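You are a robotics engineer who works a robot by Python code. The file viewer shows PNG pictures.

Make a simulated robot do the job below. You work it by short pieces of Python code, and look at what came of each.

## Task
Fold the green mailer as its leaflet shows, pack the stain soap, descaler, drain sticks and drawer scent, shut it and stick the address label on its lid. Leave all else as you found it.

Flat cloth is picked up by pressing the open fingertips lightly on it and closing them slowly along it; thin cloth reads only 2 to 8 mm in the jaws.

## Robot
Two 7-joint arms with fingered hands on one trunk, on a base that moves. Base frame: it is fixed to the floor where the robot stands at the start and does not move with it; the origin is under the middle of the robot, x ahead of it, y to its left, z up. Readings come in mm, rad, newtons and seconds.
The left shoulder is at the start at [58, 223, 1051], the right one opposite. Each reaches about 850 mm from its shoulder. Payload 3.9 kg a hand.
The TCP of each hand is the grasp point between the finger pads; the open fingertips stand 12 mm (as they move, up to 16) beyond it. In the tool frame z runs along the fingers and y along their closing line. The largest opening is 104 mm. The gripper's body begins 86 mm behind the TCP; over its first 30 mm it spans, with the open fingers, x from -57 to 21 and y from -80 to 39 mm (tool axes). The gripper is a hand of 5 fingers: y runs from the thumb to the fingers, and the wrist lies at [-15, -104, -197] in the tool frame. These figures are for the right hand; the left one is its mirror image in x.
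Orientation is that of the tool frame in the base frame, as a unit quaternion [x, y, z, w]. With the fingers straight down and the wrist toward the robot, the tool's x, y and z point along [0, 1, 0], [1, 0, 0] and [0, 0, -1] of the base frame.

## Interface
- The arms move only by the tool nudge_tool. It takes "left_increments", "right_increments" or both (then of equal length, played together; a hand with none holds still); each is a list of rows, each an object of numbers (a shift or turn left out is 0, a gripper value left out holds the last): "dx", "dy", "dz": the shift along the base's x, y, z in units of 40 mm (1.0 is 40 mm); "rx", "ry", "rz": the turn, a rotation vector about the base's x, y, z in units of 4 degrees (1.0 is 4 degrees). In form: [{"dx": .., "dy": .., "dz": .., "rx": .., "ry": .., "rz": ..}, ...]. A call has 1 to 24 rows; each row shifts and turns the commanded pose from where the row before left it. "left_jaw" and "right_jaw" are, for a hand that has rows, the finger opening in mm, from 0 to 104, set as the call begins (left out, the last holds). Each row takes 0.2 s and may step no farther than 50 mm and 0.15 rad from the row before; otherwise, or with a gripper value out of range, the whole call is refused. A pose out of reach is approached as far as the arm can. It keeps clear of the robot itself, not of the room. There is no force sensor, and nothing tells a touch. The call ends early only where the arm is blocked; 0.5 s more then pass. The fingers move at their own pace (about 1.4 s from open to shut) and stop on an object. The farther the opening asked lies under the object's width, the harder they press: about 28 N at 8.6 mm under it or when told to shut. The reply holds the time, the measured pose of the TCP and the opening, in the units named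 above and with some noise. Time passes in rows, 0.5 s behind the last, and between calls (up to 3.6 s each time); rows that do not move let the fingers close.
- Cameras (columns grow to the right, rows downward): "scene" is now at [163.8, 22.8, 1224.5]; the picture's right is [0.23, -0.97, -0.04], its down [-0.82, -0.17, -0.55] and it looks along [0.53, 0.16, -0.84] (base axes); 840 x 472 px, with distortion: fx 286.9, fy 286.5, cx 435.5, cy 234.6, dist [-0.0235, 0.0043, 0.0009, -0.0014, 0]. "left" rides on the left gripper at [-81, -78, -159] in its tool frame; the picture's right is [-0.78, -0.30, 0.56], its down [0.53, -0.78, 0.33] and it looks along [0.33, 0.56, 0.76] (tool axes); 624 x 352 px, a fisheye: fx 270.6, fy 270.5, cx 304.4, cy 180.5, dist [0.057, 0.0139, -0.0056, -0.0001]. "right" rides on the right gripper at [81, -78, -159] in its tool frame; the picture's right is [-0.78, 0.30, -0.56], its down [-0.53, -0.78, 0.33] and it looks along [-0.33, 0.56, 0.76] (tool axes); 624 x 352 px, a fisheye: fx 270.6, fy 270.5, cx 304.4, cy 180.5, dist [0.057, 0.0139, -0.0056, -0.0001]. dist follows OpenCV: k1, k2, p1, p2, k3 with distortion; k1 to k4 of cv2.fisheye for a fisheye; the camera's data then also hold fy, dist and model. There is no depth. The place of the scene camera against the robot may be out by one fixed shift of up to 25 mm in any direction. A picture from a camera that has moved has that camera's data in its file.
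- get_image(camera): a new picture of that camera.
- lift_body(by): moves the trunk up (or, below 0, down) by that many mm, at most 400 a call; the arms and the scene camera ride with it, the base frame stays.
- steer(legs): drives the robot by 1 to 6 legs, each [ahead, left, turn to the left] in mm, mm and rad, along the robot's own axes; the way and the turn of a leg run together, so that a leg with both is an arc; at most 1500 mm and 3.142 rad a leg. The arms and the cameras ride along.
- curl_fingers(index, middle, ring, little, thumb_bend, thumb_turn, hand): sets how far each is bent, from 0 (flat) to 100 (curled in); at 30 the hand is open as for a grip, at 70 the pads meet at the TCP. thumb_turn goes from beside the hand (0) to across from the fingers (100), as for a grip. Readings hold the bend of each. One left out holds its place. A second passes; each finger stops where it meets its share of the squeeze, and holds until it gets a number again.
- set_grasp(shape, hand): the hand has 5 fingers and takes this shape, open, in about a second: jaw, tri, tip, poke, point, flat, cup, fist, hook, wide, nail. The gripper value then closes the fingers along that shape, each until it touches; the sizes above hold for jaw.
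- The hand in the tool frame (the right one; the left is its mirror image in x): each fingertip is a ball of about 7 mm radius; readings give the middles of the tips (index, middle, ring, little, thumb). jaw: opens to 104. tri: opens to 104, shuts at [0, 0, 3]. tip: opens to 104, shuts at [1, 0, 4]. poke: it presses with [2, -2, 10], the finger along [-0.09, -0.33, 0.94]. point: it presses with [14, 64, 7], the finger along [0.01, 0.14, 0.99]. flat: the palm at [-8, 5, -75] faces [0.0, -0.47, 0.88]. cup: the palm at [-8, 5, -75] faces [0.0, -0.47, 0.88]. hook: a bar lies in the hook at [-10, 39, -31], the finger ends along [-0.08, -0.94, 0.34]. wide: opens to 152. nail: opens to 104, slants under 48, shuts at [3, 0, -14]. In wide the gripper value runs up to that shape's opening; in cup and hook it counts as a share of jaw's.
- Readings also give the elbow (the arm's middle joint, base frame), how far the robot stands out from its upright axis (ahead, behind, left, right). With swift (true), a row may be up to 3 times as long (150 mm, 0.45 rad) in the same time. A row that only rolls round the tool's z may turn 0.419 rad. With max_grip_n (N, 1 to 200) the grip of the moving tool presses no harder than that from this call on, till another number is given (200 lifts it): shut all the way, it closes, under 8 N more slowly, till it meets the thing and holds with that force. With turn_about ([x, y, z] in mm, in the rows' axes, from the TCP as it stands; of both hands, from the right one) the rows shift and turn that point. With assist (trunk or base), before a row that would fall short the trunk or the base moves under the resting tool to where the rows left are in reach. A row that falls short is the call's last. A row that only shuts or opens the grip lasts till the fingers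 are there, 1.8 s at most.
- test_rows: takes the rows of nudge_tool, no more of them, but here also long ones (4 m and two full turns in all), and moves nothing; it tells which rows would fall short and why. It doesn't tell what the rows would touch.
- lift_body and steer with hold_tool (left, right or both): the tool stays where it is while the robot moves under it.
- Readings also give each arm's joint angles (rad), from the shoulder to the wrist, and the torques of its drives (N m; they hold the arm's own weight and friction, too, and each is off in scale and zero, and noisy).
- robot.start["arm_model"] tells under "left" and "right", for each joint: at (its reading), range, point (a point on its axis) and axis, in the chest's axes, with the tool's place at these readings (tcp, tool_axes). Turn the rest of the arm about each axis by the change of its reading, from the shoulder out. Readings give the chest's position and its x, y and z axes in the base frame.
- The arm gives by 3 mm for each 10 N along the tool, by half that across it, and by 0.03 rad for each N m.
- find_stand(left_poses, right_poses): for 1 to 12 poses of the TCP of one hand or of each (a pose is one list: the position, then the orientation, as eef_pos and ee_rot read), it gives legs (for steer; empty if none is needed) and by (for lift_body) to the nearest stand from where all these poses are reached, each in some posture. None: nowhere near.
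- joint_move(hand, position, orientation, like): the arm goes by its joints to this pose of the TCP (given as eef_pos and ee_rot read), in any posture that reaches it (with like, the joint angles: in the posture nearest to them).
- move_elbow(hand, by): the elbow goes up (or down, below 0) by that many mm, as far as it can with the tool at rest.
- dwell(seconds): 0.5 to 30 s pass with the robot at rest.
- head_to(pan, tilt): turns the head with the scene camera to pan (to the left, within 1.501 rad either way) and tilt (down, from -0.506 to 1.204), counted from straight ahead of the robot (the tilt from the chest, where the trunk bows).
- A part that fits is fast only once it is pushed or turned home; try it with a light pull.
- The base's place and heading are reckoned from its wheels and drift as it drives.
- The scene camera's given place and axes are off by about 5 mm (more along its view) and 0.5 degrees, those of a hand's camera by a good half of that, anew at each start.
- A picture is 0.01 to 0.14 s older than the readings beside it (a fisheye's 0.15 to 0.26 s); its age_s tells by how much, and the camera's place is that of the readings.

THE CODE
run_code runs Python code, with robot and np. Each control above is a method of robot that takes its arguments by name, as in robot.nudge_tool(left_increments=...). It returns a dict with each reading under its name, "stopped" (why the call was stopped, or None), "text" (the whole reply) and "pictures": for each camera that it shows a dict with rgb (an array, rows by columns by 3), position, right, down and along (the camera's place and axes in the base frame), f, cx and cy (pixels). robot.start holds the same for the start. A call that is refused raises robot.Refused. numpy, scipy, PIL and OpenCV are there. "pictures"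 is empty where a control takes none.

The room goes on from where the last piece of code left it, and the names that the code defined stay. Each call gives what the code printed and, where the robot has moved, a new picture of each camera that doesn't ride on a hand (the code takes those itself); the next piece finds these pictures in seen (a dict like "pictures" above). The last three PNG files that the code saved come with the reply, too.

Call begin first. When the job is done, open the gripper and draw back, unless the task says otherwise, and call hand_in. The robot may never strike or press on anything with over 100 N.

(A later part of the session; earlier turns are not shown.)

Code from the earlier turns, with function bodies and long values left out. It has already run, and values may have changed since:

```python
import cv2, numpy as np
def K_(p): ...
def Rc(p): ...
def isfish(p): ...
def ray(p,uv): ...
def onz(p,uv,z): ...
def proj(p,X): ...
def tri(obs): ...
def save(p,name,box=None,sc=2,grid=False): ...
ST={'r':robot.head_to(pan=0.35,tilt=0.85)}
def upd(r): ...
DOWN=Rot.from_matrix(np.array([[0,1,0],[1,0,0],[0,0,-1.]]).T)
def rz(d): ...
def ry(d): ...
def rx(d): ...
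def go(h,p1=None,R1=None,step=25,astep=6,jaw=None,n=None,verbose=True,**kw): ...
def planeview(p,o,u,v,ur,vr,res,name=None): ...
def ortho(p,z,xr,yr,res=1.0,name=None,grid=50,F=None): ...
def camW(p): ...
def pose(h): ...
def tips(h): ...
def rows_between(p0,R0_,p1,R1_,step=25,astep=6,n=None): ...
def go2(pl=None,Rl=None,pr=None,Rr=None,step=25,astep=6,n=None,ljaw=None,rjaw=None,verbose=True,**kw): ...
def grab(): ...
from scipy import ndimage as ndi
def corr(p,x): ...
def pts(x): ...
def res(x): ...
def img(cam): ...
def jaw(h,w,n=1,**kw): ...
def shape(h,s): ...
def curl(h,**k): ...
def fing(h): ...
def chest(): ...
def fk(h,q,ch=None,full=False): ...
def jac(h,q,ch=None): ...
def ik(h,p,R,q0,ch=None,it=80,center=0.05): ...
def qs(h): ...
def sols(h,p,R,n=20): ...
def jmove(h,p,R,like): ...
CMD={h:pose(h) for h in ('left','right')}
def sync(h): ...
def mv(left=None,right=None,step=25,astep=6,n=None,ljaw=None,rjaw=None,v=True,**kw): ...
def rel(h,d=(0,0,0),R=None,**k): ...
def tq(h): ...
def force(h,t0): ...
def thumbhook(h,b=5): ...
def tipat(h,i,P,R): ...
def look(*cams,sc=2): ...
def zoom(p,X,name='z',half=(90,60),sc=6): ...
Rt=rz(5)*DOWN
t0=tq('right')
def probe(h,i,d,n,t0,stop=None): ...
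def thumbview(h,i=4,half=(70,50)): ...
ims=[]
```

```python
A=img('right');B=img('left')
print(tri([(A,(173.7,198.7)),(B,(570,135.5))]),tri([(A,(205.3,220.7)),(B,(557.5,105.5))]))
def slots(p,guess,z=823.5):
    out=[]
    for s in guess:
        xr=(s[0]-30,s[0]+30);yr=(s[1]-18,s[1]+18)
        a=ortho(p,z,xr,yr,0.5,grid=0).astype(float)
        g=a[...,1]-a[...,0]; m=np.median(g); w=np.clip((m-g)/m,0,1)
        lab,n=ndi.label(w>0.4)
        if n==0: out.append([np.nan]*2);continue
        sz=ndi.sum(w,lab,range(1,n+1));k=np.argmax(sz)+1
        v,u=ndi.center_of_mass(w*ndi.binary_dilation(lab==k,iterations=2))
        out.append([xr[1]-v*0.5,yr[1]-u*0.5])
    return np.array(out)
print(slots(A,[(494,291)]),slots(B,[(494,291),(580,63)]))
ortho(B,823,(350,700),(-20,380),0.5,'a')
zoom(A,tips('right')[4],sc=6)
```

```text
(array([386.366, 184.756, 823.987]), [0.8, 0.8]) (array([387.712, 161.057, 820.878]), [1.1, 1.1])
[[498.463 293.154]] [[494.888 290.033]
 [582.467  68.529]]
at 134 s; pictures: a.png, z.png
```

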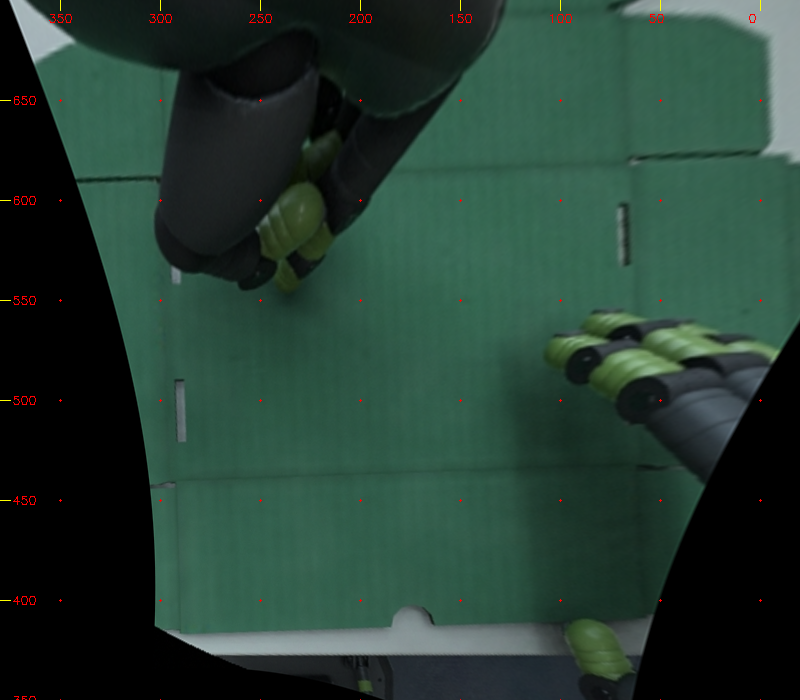

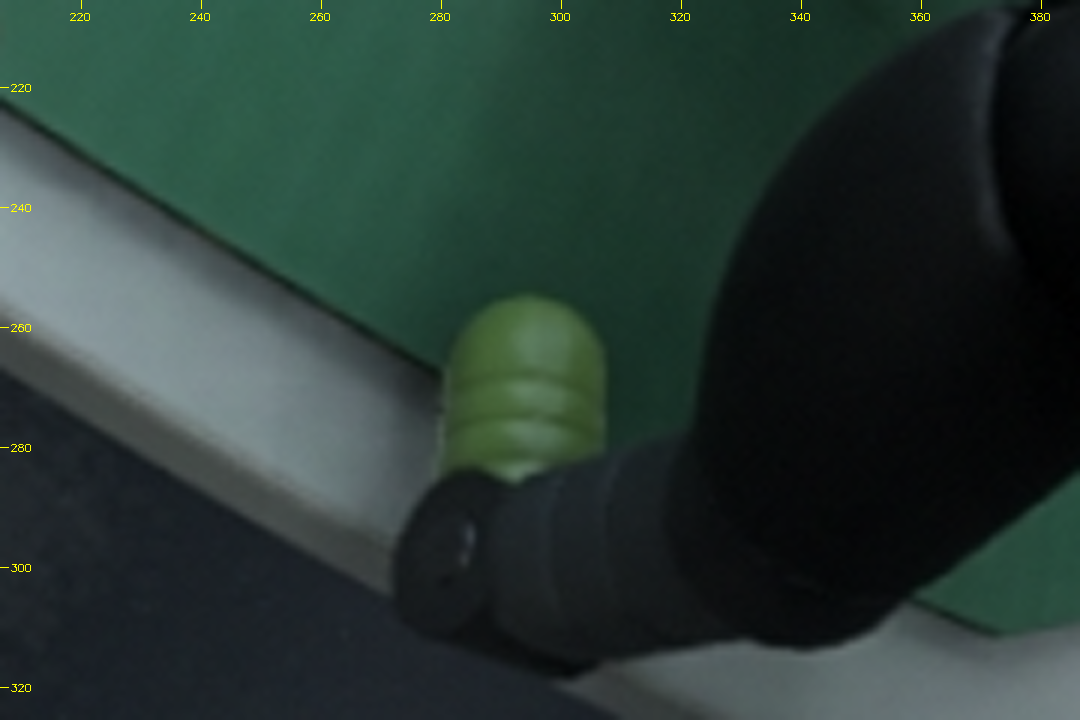

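```python
rel('right',(0,0,50));rel('left',(0,0,35))
shape('left','jaw');jaw('left',104,n=3)
mv(left=([555,215,850],rz(-80)*DOWN));mv(left=([555,215,839],None));tl=tq('left');fing('left')
probe('left',1,(0,0,-2),8,tl,10);print(tips('left'))
shape('right','nail');jaw('right',46,n=3);curl('right',index=100);curl('right',index=100);fing('right')
Rt=rz(5)*ry(25)*DOWN
mv(right=tipat('right',4,[376,105,870],Rt));print(tips('right'))
mv(right=tipat('right',4,[376,105,836],Rt));t0=tq('right')
probe('right',4,(0,0,-1.5),9,t0,3)
zoom(img('left'),tips('right')[4])
```

```text
right [419.26  100.539 879.1  ] err [-0.809 -1.158 -0.7  ] rot [-0.1  0.1 -0.1]
left [558.252 238.713 865.1  ] err [-1.748 -1.287  1.6  ] rot [ 0.  -0.   0.1]
left [553.489 213.697 849.3  ] err [-1.511 -1.303 -0.7  ] rot [-0.  -0.2 -0.1]
left [554.378 214.646 840.3  ] err [-0.622 -0.354  1.3  ] rot [-0.  -0.2 -0. ]
jaw 98.0 [30.0, 30.0, 30.0, 31.0, 34.0, 98.0] [[-5.6, 58.7, 2.6], [11.1, 58.9, 4.4], [26.9, 60.0, 0.9], [42.8, 56.4, -19.3], [-0.1, -58.5, 1.4]]
cmd [555. 215. 837.] err [-1.7 -1.7  1.8] tip [574.5 157.2 834.5] [11.1, 58.9, 4.4] F [ 0.2  0.3 -0.1]
cmd [555. 215. 835.] err [-0.9 -0.9  1.5] tip [575.2 158.  832.2] [11.1, 58.9, 4.4] F [ 0.1 -0.  -0.2]
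cmd [555. 215. 833.] err [-2.2 -1.7  1.6] tip [574.  157.2 830.3] [11.1, 58.9, 4.4] F [0.4 0.2 0.3]
cmd [555. 215. 831.] err [-2.2 -0.1  2.7] tip [574.  158.8 829.9] [11.1, 58.9, 4.4] F [0.3 0.4 3.8]
cmd [555. 215. 829.] err [-1.5 -1.2  4.8] tip [574.7 157.7 830.3] [11.1, 58.9, 4.4] F [0.3 1.6 6.8]
cmd [555. 215. 827.] err [-0.  -1.   5.7] tip [574.8 157.  829.9] [9.6, 59.5, 4.0] F [-1.1  1.2 10.4]
[[559.677 155.174 831.15 ]
 [574.8   157.    829.877]
 [591.891 159.563 833.114]
 [606.713 166.211 853.36 ]
 [545.042 271.699 829.913]]
fingers 34.8 [100.0, 93.0, 95.0, 96.0, 39.0, 100.0] [[5.1, -6.5, -57.2], [-8.9, -3.6, -46.6], [-25.3, -7.2, -54.4], [-37.0, -7.4, -60.9], [0.9, -30.6, -13.6]]
right [398.258 106.043 843.8  ] err [ 0.278  0.023 -0.942] rot [ 0.1  0.2 -0. ]
[[417.275 112.238 897.962]
 [415.539  98.551 887.492]
 [417.028  82.206 896.057]
 [420.622  70.766 902.006]
 [376.357 104.992 869.125]]
right [399.778 106.969 815.2  ] err [1.798 0.949 4.458] rot [ 0.1 -0.9 -0.2]
cmd [397.98  106.02  809.242] err [1.9 1.  5.8] tip [377.5 106.1 839.8] [0.9, -30.6, -13.6] F [-0.3  0.4  0.6]
cmd [397.98  106.02  807.742] err [2.8 0.2 6.8] tip [378.2 105.2 839.2] [0.9, -30.6, -13.6] F [0.3 0.7 3.5]
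at 152 s; pictures: scene, z.png
```

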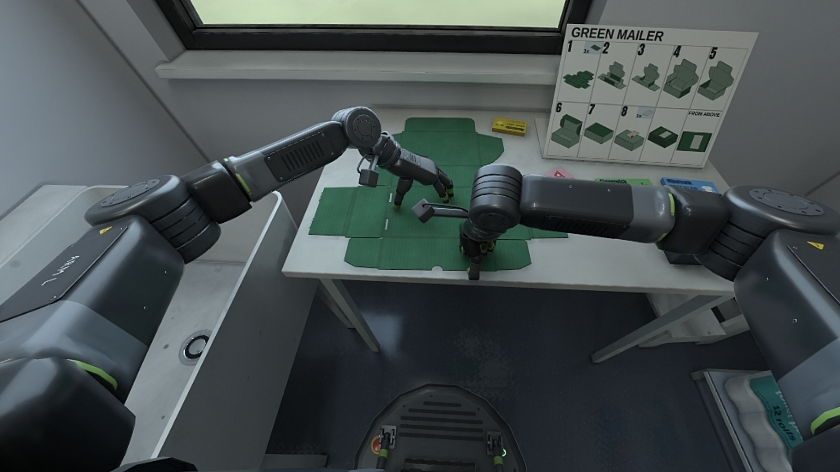

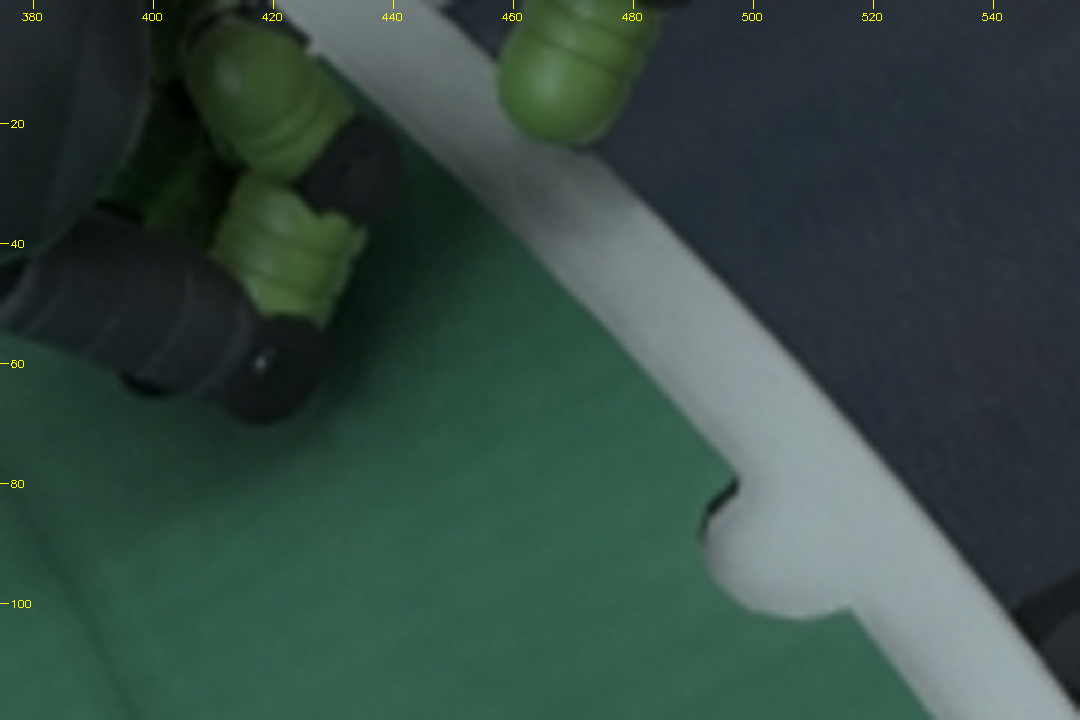

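```python
rel('right',(0,0,15))
Rt=rz(5)*ry(12)*DOWN
mv(right=tipat('right',4,[376,105,845],Rt))
mv(right=tipat('right',4,[376,105,834],Rt));t0=tq('right')
probe('right',4,(0,0,-1.5),9,t0,2.5)
ims=[thumbview('right')]
def otherview(h,X,half=(70,50)):
    p=img(h);u,v=proj(p,X)[0].astype(int);H,Wd=p['rgb'].shape[:2]
    x0=int(np.clip(u-half[0],0,Wd-2*half[0]));y0=int(np.clip(v-half[1],0,H-2*half[1]))
    return p['rgb'][y0:y0+2*half[1],x0:x0+2*half[0]]
ims2=[otherview('left',tips('right')[4])]
for k in range(2):
    probe('right',4,(2.5,0,0),4,t0,10);ims.append(thumbview('right'));ims2.append(otherview('left',tips('right')[4]))
save(np.vstack([np.hstack(ims),np.hstack(ims2)]),'a',sc=3.5)
```

```text
right [397.357 105.632 822.8  ] err [-0.623 -0.387  0.058] rot [0.1 0.  0.1]
right [403.864 106.189 825.7  ] err [ 0.785 -0.277  0.365] rot [ 0.1  0.3 -0. ]
right [403.899 106.282 813.7  ] err [ 0.82  -0.183 -0.635] rot [ 0.1  0.3 -0. ]
cmd [403.079 106.466 812.835] err [-0.4 -0.1  0.7] tip [375.6 104.8 833.3] [0.9, -30.6, -13.6] F [0.2 0.1 0.4]
cmd [403.079 106.466 811.335] err [ 0.6  1.  -0.3] tip [376.7 105.9 830.8] [0.9, -30.6, -13.6] F [-0.2  0.2  1. ]
cmd [403.079 106.466 809.835] err [ 1.7 -0.4 -0.7] tip [377.8 104.5 828.9] [0.9, -30.6, -13.6] F [-0.1 -0.   0.6]
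cmd [403.079 106.466 808.335] err [ 0.8 -0.4  0.9] tip [376.9 104.5 829. ] [0.9, -30.6, -13.6] F [-0.5 -0.6  2. ]
cmd [403.079 106.466 806.835] err [0.9 0.  2.1] tip [375.9 105.6 829.9] [1.7, -31.8, -14.6] F [ 0.4 -0.7  3.5]
cmd [405.579 106.466 806.835] err [-0.5 -0.3  2.2] tip [377.3 104.7 829.1] [1.0, -31.4, -13.8] F [-1.4 -0.   3.6]
cmd [408.079 106.466 806.835] err [-1.3  2.4  1.5] tip [379.  107.4 828.4] [1.0, -31.4, -13.8] F [-1.2 -0.9  3.6]
cmd [410.579 106.466 806.835] err [-0.1  1.1  1.5] tip [382.7 106.1 828.4] [1.0, -31.4, -13.8] F [-1.4 -0.5  3.6]
cmd [413.079 106.466 806.835] err [-1.3  2.   2.2] tip [384.  107.  829.1] [1.0, -31.4, -13.8] F [-1.5 -0.2  3.5]
cmd [415.579 106.466 806.835] err [-2.4  2.2  2.2] tip [385.5 107.2 829.2] [1.0, -31.4, -13.8] F [-4.1 -0.8  4.8]
cmd [418.079 106.466 806.835] err [-2.8  1.3  1.6] tip [387.5 106.  829. ] [0.8, -31.6, -14.1] F [-6.  -1.1  6.3]
cmd [420.579 106.466 806.835] err [-2.8 -0.   1.8] tip [390.  104.7 829.2] [0.8, -31.6, -14.1] F [-7.1 -1.2  6.8]
cmd [423.079 106.466 806.835] err [-3.8  2.   2.7] tip [391.6 106.6 830.1] [0.8, -31.6, -14.1] F [-8.  -1.6  7.4]
at 163 s; pictures: scene, a.png
```

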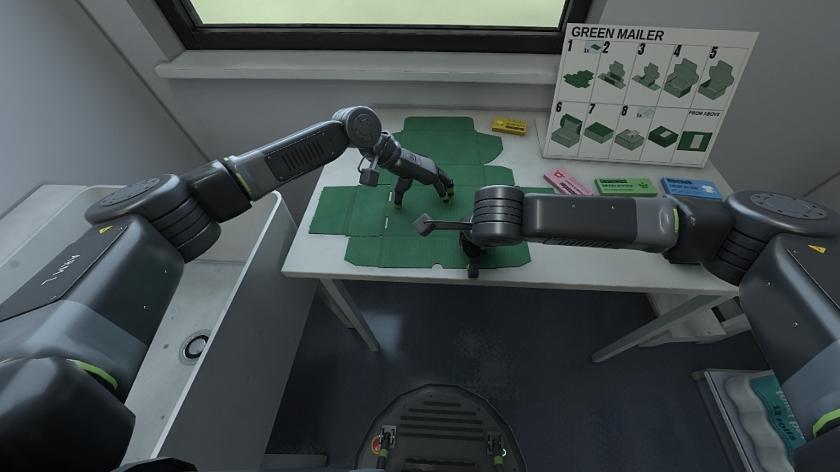

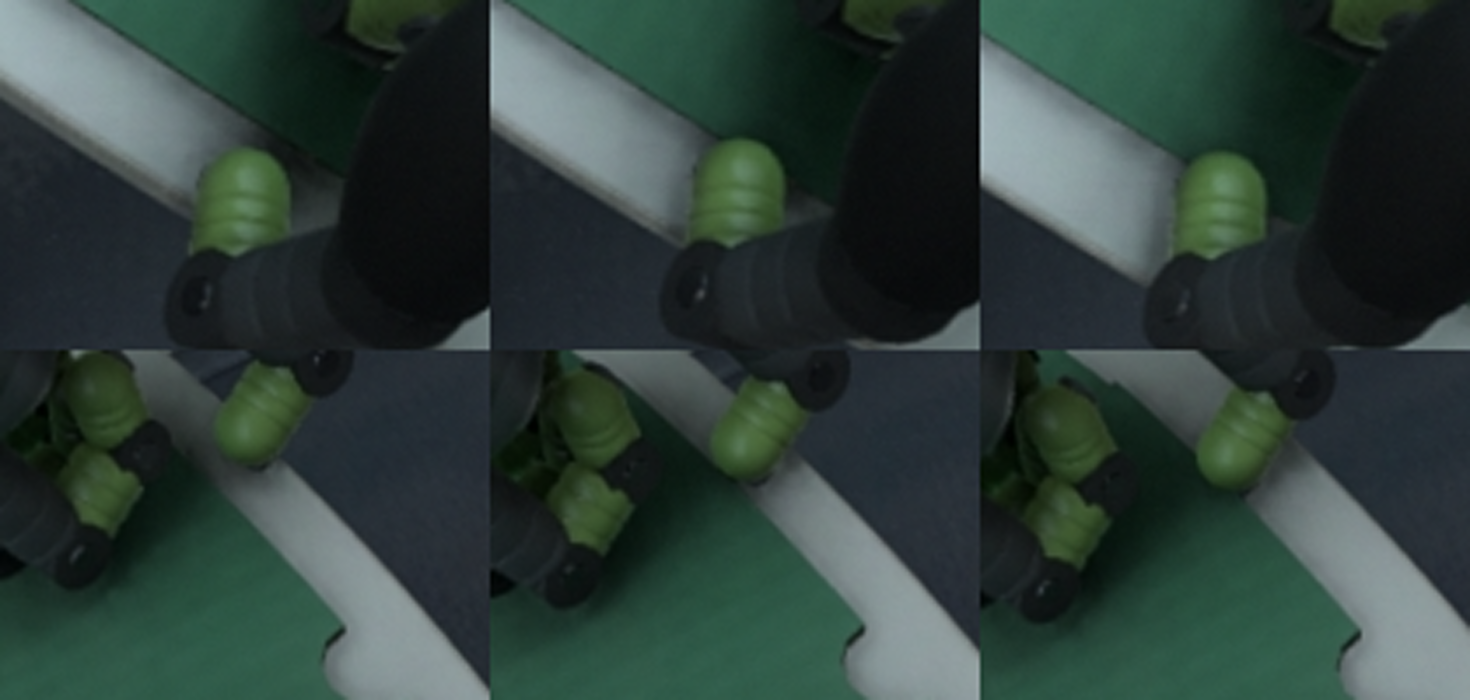

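```python
ims=[];ims2=[]
for k in range(3):
    probe('right',4,(0.3+0.5*k,0,3),2,t0);ims.append(thumbview('right'));ims2.append(otherview('left',tips('right')[4]))
save(np.vstack([np.hstack(ims),np.hstack(ims2)]),'a',sc=3.5)
look('right','left')
```

```text
cmd [423.379 106.466 809.835] err [-3.1  1.2  0.3] tip [392.5 105.9 830.7] [0.8, -31.6, -14.1] F [-5.  -0.5  1.7]
cmd [423.679 106.466 812.835] err [-1.9  0.6 -1.7] tip [392.6 105.8 830.4] [1.3, -32.6, -12.6] F [-3.4 -0.  -1.3]
cmd [424.479 106.466 815.835] err [-1.6  1.  -1.8] tip [393.8 106.2 833.3] [1.3, -32.6, -12.6] F [-2.9 -0.3 -2.9]
cmd [425.279 106.466 818.835] err [ 0.9  1.  -0.4] tip [400.1 105.7 838.2] [0.6, -29.8, -13.8] F [ 0.7  0.1 -1.5]
cmd [426.579 106.466 821.835] err [ 0.1  0.6 -1.3] tip [400.6 105.3 840.3] [0.6, -29.8, -13.8] F [ 0.4  0.2 -1.3]
cmd [427.879 106.466 824.835] err [ 0.5 -0.1 -0.1] tip [402.3 104.7 844.5] [0.6, -29.8, -13.8] F [ 0.3 -0.1 -0.9]
at 170 s; pictures: scene, a.png, right.png, left.png
```

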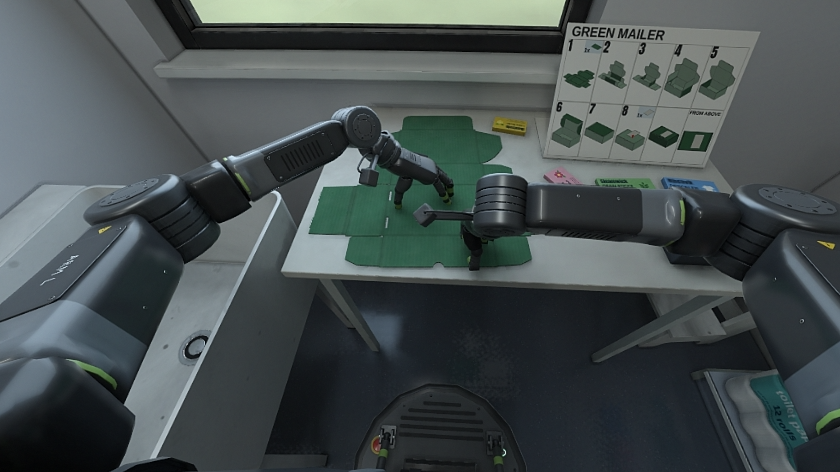

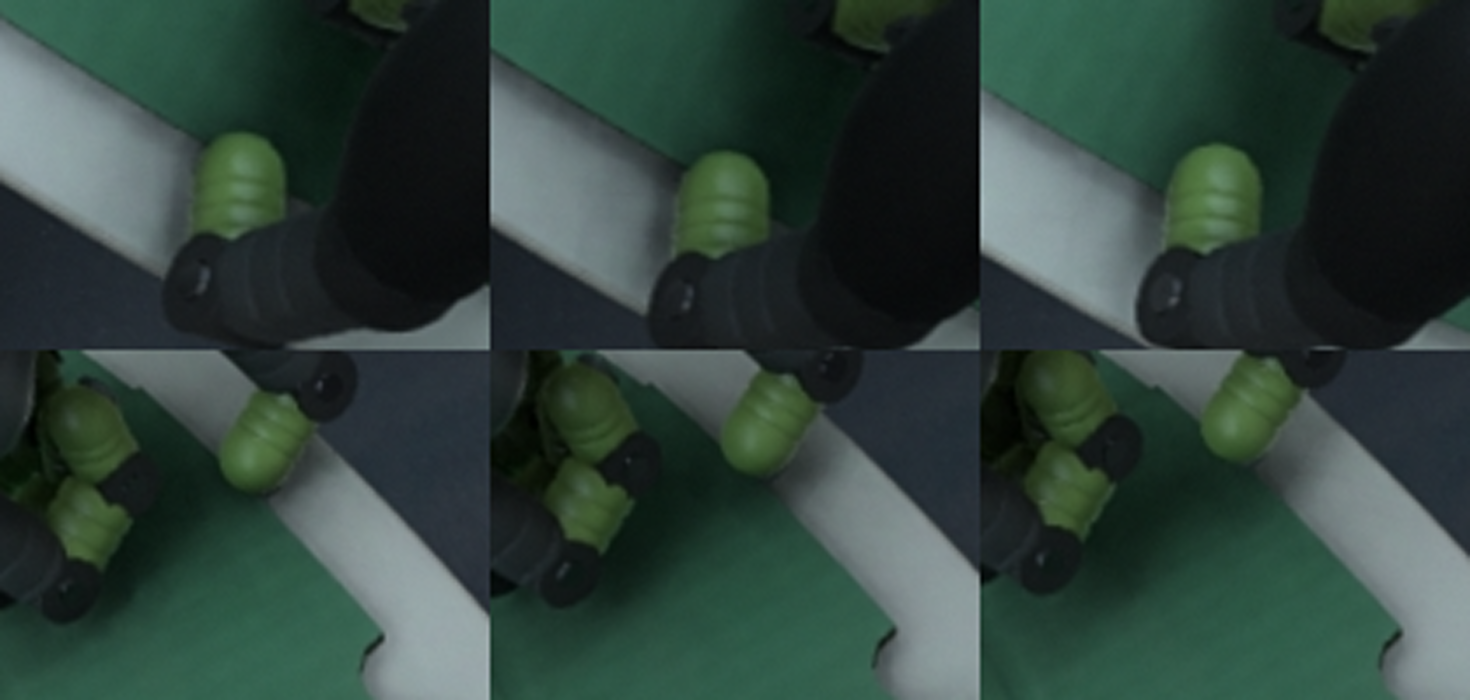

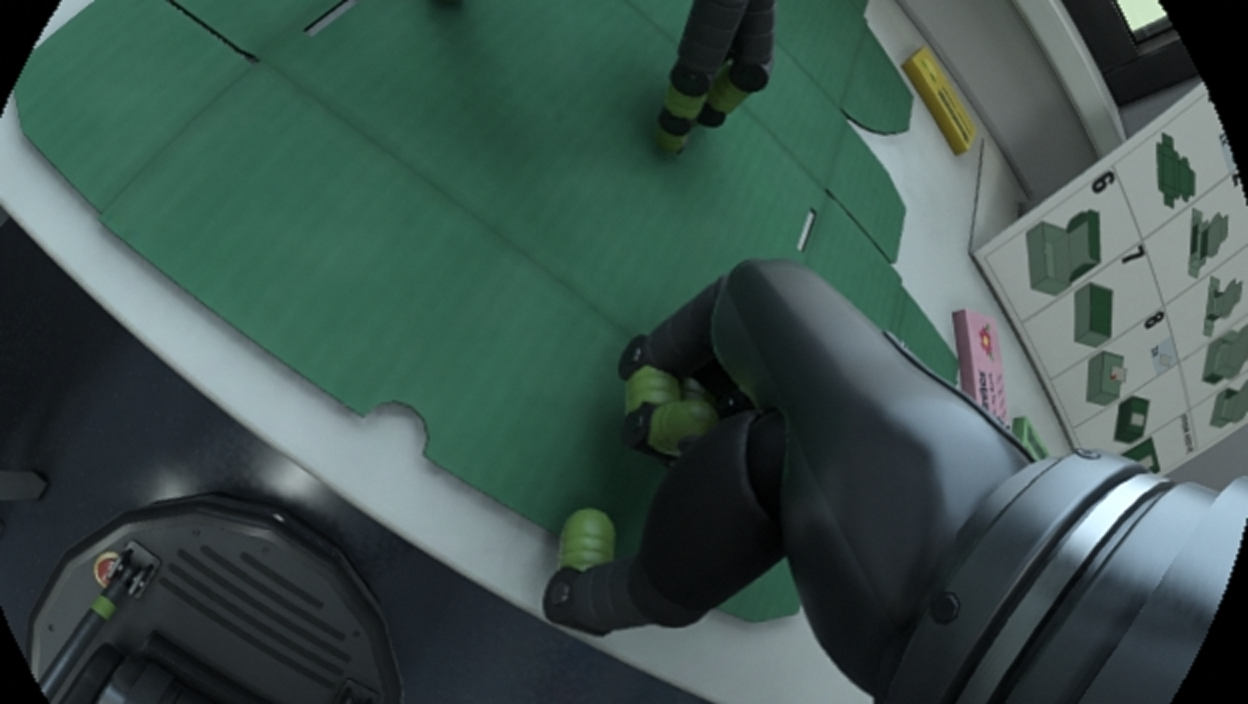

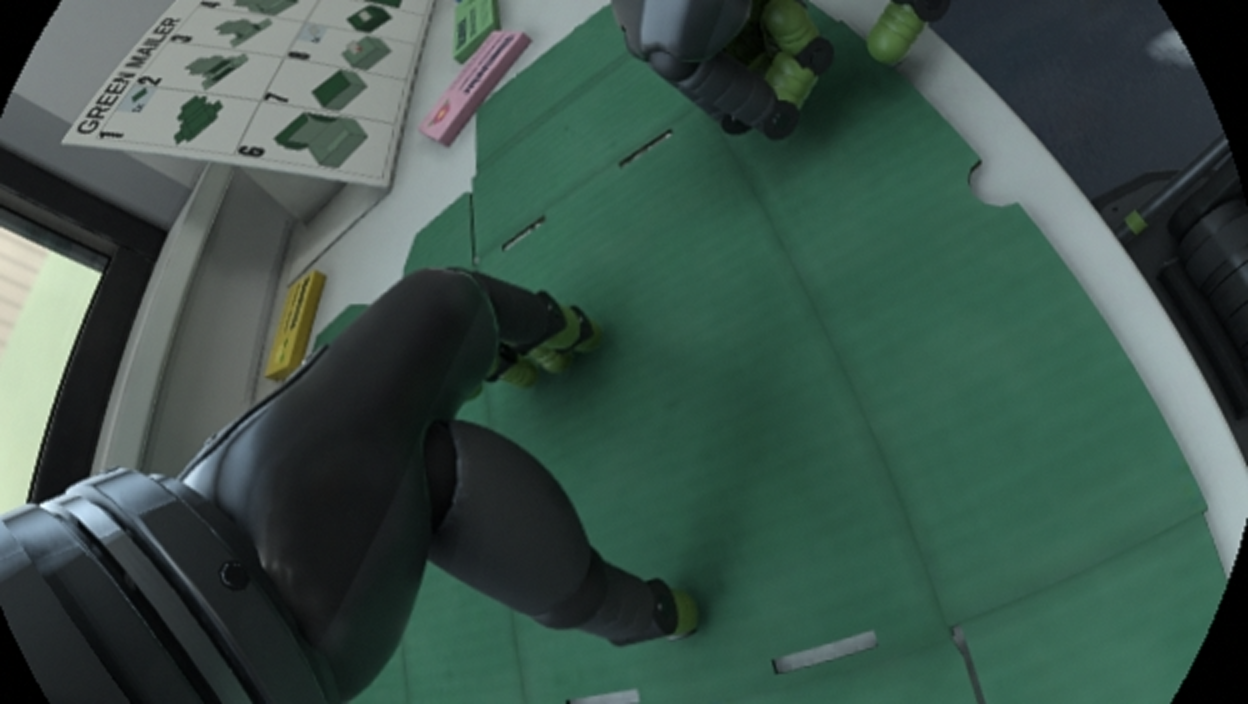

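```python
rel('right',(0,0,40));mv(right=([400,-20,960],rz(30)*DOWN))
def blankpose(cams=('left','right','scene'),guess=None,z=823.5,idx=(0,1,2,3)):
    g=guess or BP
    loc=np.array([[40.6,114,0],[-40.6,114,0],[40.6,-114,0],[-40.6,-114,0]])
    G=(np.array([g[0],g[1],0])+rz(g[2]).apply(loc))[:,:2]
    for c in cams: print(c,slots(img(c),G,z).round(1).tolist())
BP=[540,179,2]
blankpose()
p,R=CMD['left']
mv(left=(p+[-62,0,0],rz(-2)*R),step=6)
BP=[478,179,0]
blankpose()
look('right')
```

```text
right [426.841 104.537 864.9  ] err [-1.038 -1.928  0.065] rot [0.1 0.3 0. ]
right [399.799 -21.472 962.2  ] err [-0.201 -1.472  2.2  ] rot [ 0.1 -0.1 -0.1]
left [[578.0, 303.9], [508.8, 306.5], [591.9, 71.2], [512.9, 66.6]]
right [[576.2, 298.7], [500.4, 289.2], [593.7, 66.5], [512.6, 62.0]]
scene [[584.5, 279.3], [498.0, 288.6], [592.3, 64.8], [511.3, 60.4]]
left [494.28  211.813 833.6  ] err [ 1.28  -3.187  6.6  ] rot [-1.  -0.9  0.7]
left [[520.5, 302.5], [451.0, 306.9], [510.2, 65.8], [nan, nan]]
right [[512.0, 297.2], [nan, nan], [512.0, 61.6], [nan, nan]]
scene [[517.2, 277.0], [nan, nan], [511.4, 60.4], [nan, nan]]
at 177 s; pictures: scene, right.png
```

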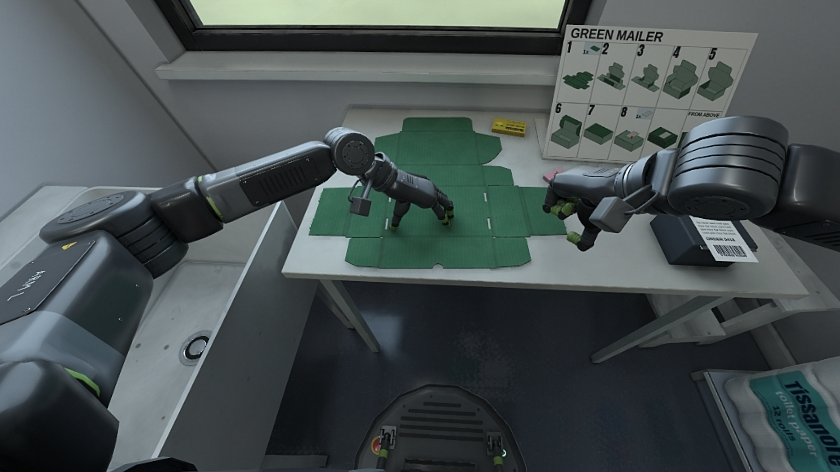

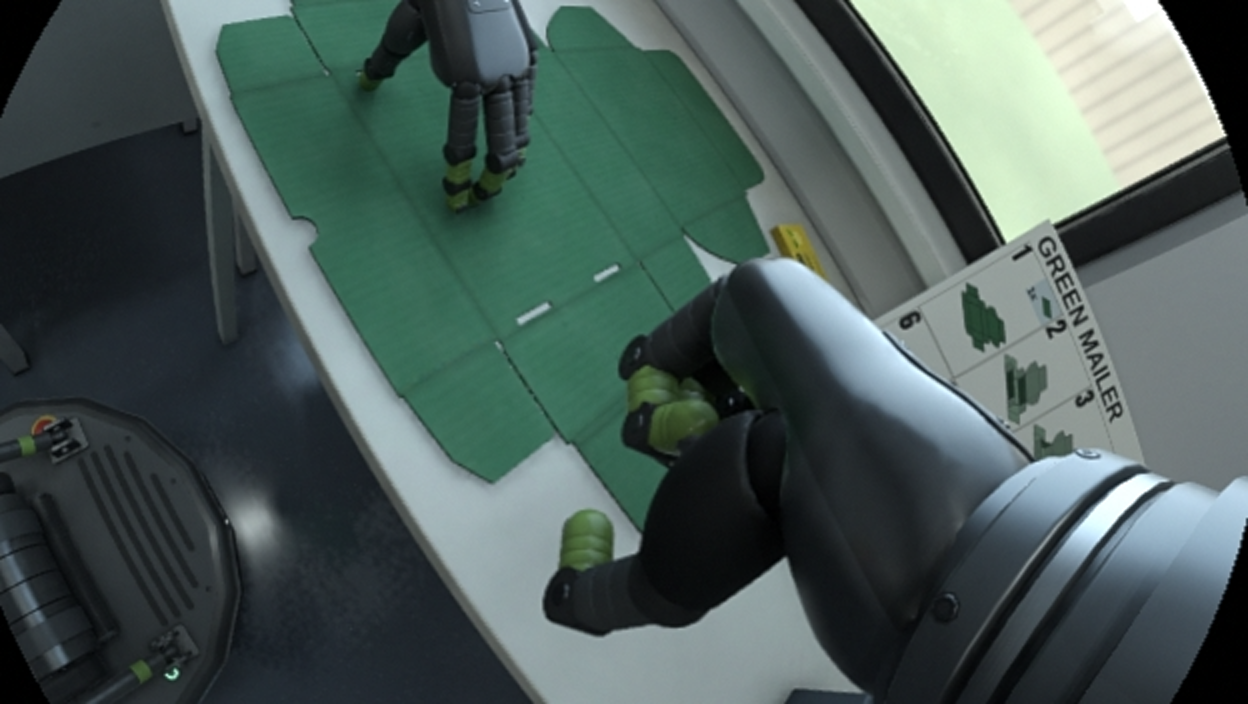

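```python
rel('left',(0,0,40))
shape('left','flat');shape('left','flat');fing('left')
Rl=rz(-40)*ry(-3)*DOWN
mv(left=tipat('left',1,[590,180,860],Rl));print(tips('left'))
mv(left=tipat('left',1,[590,180,836],Rl));tl=tq('left')
probe('left',1,(0,0,-2.5),10,tl,7);print(tips('left'))
rel('left',(-20,0,0),step=5);print(force('left',tl),tips('left'))
BP=[535,179,2];blankpose(('right',))
look('right')
```

```text
left [493.295 214.317 867.7  ] err [ 0.295 -0.683  0.7  ] rot [ 0.1 -0.5  0.2]
flat 0.2 [1.0, 0.0, 0.0, 4.0, 32.0, 0.0] [[-10.8, 94.4, -21.2], [11.3, 106.1, -19.8], [33.2, 97.5, -24.4], [53.8, 71.6, -31.0], [-41.0, 55.9, -46.5]]
left [500.352 238.902 836.1  ] err [-2.013  0.118  1.426] rot [ 0.2 -0.2  0.4]
[[565.233 171.162 862.159]
 [588.373 180.719 861.472]
 [595.499 203.212 865.714]
 [590.434 234.854 871.959]
 [516.429 172.681 885.84 ]]
left [500.785 238.634 811.8  ] err [-1.58  -0.15   1.126] rot [ 0.2 -0.1  0.3]
cmd [502.364 238.784 808.174] err [-0.8  0.6  1.4] tip [589.5 181.  834.8] [11.3, 106.1, -19.8] F [ 0.7 -0.5 -0.8]
cmd [502.364 238.784 805.674] err [-1.8 -0.7  1.4] tip [588.5 179.7 832.3] [11.3, 106.1, -19.8] F [ 0.3 -0.3 -0.7]
cmd [502.364 238.784 803.174] err [-0.8 -0.6  1.5] tip [589.5 179.8 830.1] [11.3, 106.1, -19.8] F [ 0.3 -0.2 -0.5]
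cmd [502.364 238.784 800.674] err [-2.9 -1.4  0.8] tip [587.2 179.1 827.5] [11.3, 106.1, -19.8] F [ 1.8 -1.4  1.3]
cmd [502.364 238.784 798.174] err [-1.9 -1.1  2.8] tip [588.4 179.3 829.4] [11.4, 106.6, -21.5] F [ 0.9 -0.6  2.1]
cmd [502.364 238.784 795.674] err [-1.2 -2.2  2.3] tip [590.3 176.6 827. ] [11.0, 108.5, -21.8] F [ 1.5 -0.7  2.9]
cmd [502.364 238.784 793.174] err [-1.  -1.5  5. ] tip [589.6 177.4 827.6] [10.2, 108.1, -21.2] F [ 2.3 -1.   4.6]
cmd [502.364 238.784 790.674] err [-1.1 -1.   6.9] tip [590.2 177.4 827.3] [10.7, 109.1, -20.6] F [ 3.2 -2.   6.5]
cmd [502.364 238.784 788.174] err [ 1.3 -2.   7.2] tip [590.9 177.1 827. ] [10.2, 107.7, -21.7] F [ 3.6 -1.9  9. ]
[[568.112 166.356 828.611]
 [590.868 177.095 826.969]
 [597.582 201.415 828.916]
 [591.366 233.461 835.399]
 [517.327 170.97  846.897]]
left [484.272 237.014 796.6  ] err [ 1.908 -1.77   8.426] rot [-0.9 -2.1  0.6]
[ 8.84  -2.759  8.976] [[549.228 166.95  829.737]
 [572.85  180.065 827.809]
 [578.439 202.223 830.155]
 [573.134 235.329 836.934]
 [498.388 171.152 847.97 ]]
right [[545.0, 287.5], [494.7, 298.8], [590.1, 66.1], [509.4, 61.8]]
at 191 s; pictures: scene, right.png
```

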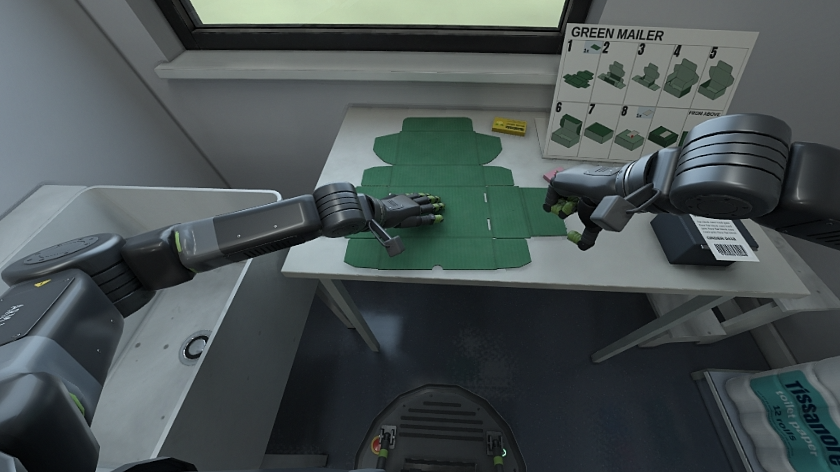

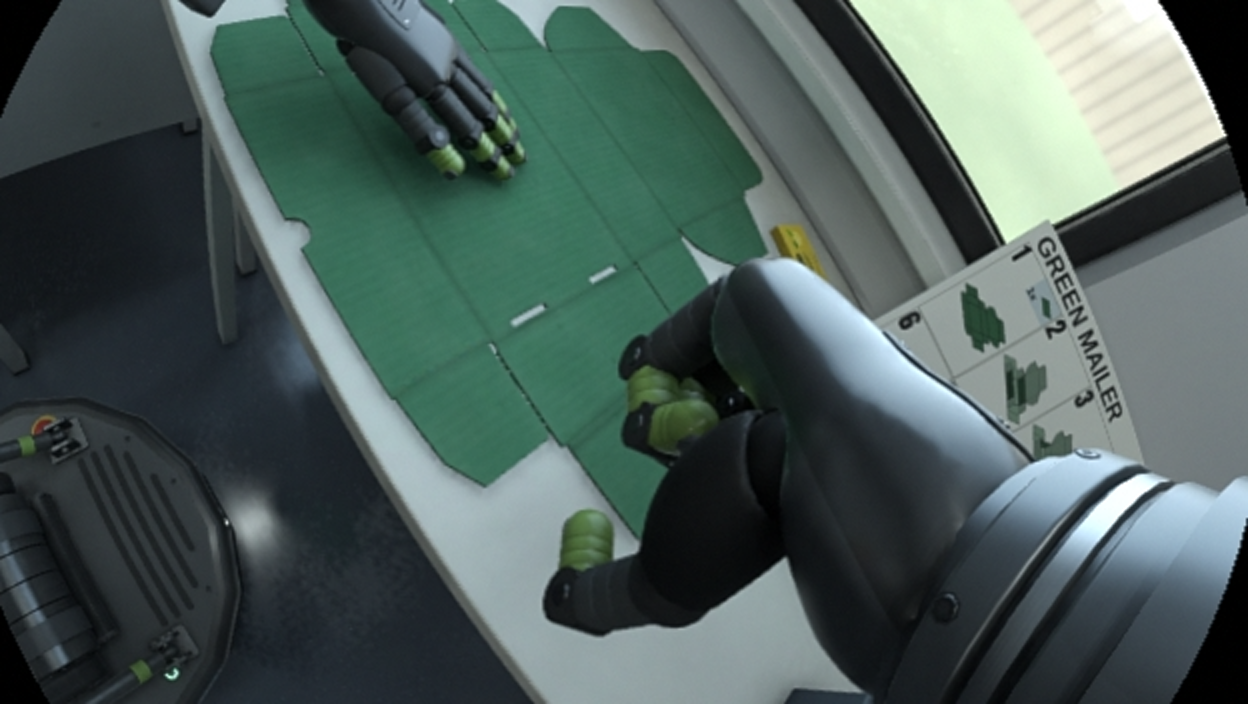

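```python
rel('left',(0,0,60))
BP=[543.7,177.8,3.05]
def B(x,y,z=0): return np.array([BP[0],BP[1],822.])+rz(BP[2]).apply([x,y,z])
mv(left=([560,350,930],rz(-15)*ry(10)*DOWN),right=([560,10,930],rz(15)*ry(10)*DOWN))
for h in ('left','right'): shape(h,'nail')
for h in ('left','right'): jaw(h,46,n=4);fing(h)
Rl=rz(-15)*ry(10)*DOWN;Rr=rz(15)*ry(10)*DOWN
mv(left=tipat('left',0,B(166,158,50),Rl),right=tipat('right',0,B(166,-158,50),Rr))
mv(left=tipat('left',0,B(166,158,14),Rl),right=tipat('right',0,B(166,-158,14),Rr))
print(tips('left'),tips('right'))
look('left','right')
```

```text
left [480.9   238.275 849.9  ] err [-1.464 -0.509  1.726] rot [ 0.3 -0.1  0.5]
left [559.947 348.897 930.7  ] err [-0.053 -1.103  0.7  ] rot [ 0.   0.1 -0.1]
right [559.527  11.69  929.5  ] err [-0.473  1.69  -0.5  ] rot [-0.  0.  0.]
nail 46.1 [61.0, 93.0, 95.0, 96.0, 39.0, 100.0] [[-0.9, 30.1, -14.4], [9.4, -4.4, -47.0], [24.4, -8.1, -54.8], [36.7, -8.1, -62.6], [-1.2, -31.1, -15.2]]
nail 44.9 [61.0, 93.0, 95.0, 96.0, 39.0, 100.0] [[1.3, 29.5, -14.2], [-9.3, -4.0, -47.9], [-25.3, -7.2, -54.4], [-36.0, -7.3, -62.5], [1.2, -30.6, -14.0]]
left [667.585 352.959 863.1  ] err [-2.658 -0.638  0.054] rot [ 0.   0.1 -0.1]
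right [688.159  20.5   863.2  ] err [0.394 1.057 0.062] rot [-0.  0.  0.]
left [669.891 352.844 826.7  ] err [-0.352 -0.753 -0.346] rot [ 0.   0.1 -0.1]
right [688.91   18.511 826.8  ] err [ 1.145 -0.932 -0.338] rot [-0.  0.  0.]
[[700.696 343.584 835.617]
 [676.097 360.916 873.743]
 [677.812 375.994 882.066]
 [682.339 387.513 889.742]
 [642.585 358.99  847.102]] [[719.019  27.946 835.631]
 [695.592  10.689 874.665]
 [697.795  -5.285 881.628]
 [701.84  -15.275 889.624]
 [661.859  12.493 845.927]]
at 204 s; pictures: scene, left.png, right.png
```

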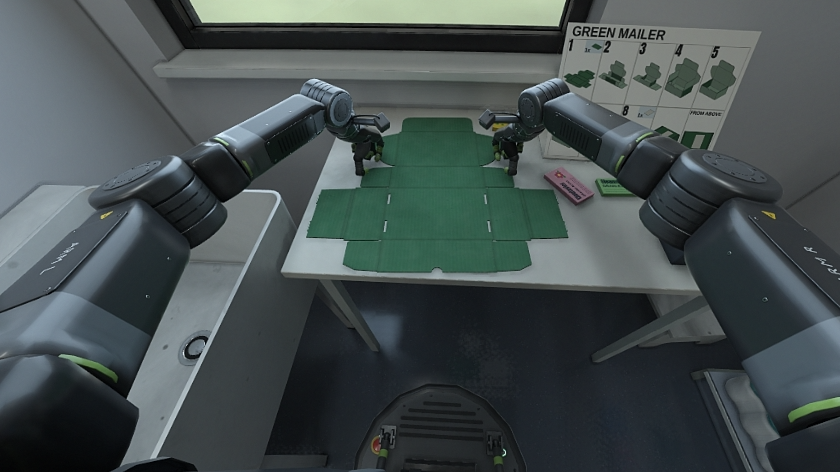

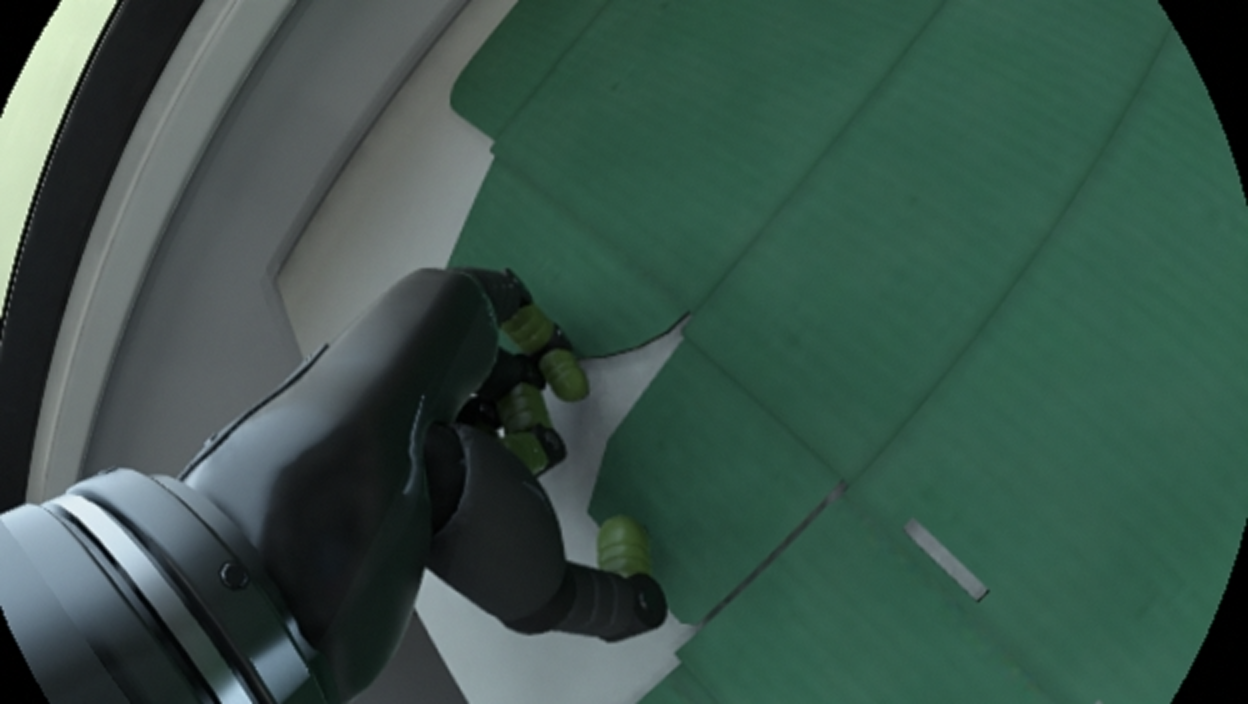

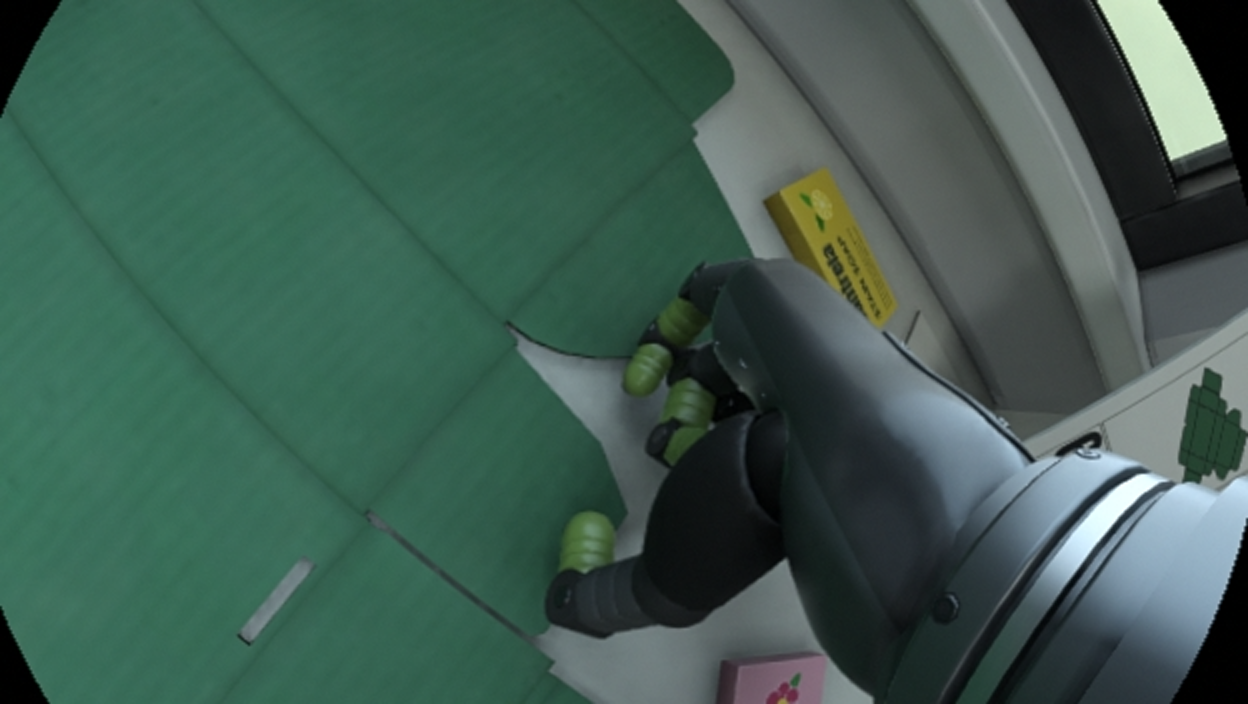

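```python
tl=tq('left');t0=tq('right')
probe('left',0,(0,0,-1.5),9,tl,2.5);probe('right',0,(0,0,-1.5),9,t0,2.5)
pl,Rl=CMD['left'];pr,Rr=CMD['right']
mv(left=(pl+[-25,0,0],None),right=(pr+[-32,0,0],None),step=4)
print(force('left',tl),force('right',t0),tips('left')[0],tips('right')[0])
look('left','right')
```

```text
cmd [670.243 353.597 825.546] err [-0.4 -0.6 -1.6] tip [700.7 343.8 832.8] [-0.9, 30.1, -14.4] F [ 0.5  0.5 -1.1]
cmd [670.243 353.597 824.046] err [-1.  -0.7 -0.3] tip [700.1 343.6 832.6] [-0.9, 30.1, -14.4] F [-0.2  0.2  0.5]
cmd [670.243 353.597 822.546] err [-0.1 -0.5  0.5] tip [701.  343.8 831.9] [-0.9, 30.1, -14.4] F [-0.1  0.5  0.4]
cmd [670.243 353.597 821.046] err [-0.7 -1.2  0.2] tip [700.3 343.1 830.1] [-0.9, 30.1, -14.4] F [ 0.4  0.5 -0.3]
cmd [670.243 353.597 819.546] err [-0.5 -0.9  1.3] tip [700.5 343.5 829.7] [-0.9, 30.1, -14.4] F [-0.   0.8  0.5]
cmd [670.243 353.597 818.046] err [-0.4 -1.4  0.9] tip [700.7 343.  827.8] [-0.9, 30.1, -14.4] F [0.3 0.6 0.3]
cmd [670.243 353.597 816.546] err [-0.9 -1.5  2.1] tip [700.2 342.8 827.6] [-0.9, 30.1, -14.4] F [0.2 0.1 2.4]
cmd [670.243 353.597 815.046] err [-0.3 -1.7  3.4] tip [700.7 342.7 827.6] [-0.9, 30.1, -14.4] F [0.9 0.1 5. ]
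cmd [687.764  19.443 825.638] err [-0.2 -0.2 -1.6] tip [717.7  28.7 832.8] [1.3, 29.5, -14.2] F [-0.4 -0.   0.3]
cmd [687.764  19.443 824.138] err [-0.   1.3 -0.2] tip [717.8  30.2 832.7] [1.3, 29.5, -14.2] F [-0.2 -0.6  0.5]
cmd [687.764  19.443 822.638] err [0.5 0.4 0.2] tip [718.3  29.3 831.6] [1.3, 29.5, -14.2] F [ 0.1 -0.1 -0.1]
cmd [687.764  19.443 821.138] err [ 0.7 -0.7 -1.3] tip [718.6  28.2 828.7] [1.3, 29.5, -14.2] F [-0.4 -0.5  0.6]
cmd [687.764  19.443 819.638] err [ 0.4 -0.3 -0.9] tip [718.3  28.5 827.6] [1.3, 29.5, -14.2] F [-0.4 -0.4  0.6]
cmd [687.764  19.443 818.138] err [ 0.7 -0.2  0.2] tip [718.5  28.7 827.2] [1.3, 29.5, -14.2] F [-0.3 -0.7  2.2]
cmd [687.764  19.443 816.638] err [0.8 0.9 0.4] tip [718.7  29.7 825.9] [1.3, 29.5, -14.2] F [-0.4 -0.8  4. ]
left [645.43  352.808 818.5  ] err [ 0.187 -0.789  3.454] rot [-0.3 -0.3  0. ]
right [657.062  19.849 818.   ] err [1.297 0.406 1.362] rot [ 0. -0.  0.]
[ 2.141 -0.022  4.077] [1.599 0.11  3.882] [676.197 343.69  827.687] [687.159  29.27  826.888]
at 213 s; pictures: scene, left.png, right.png
```

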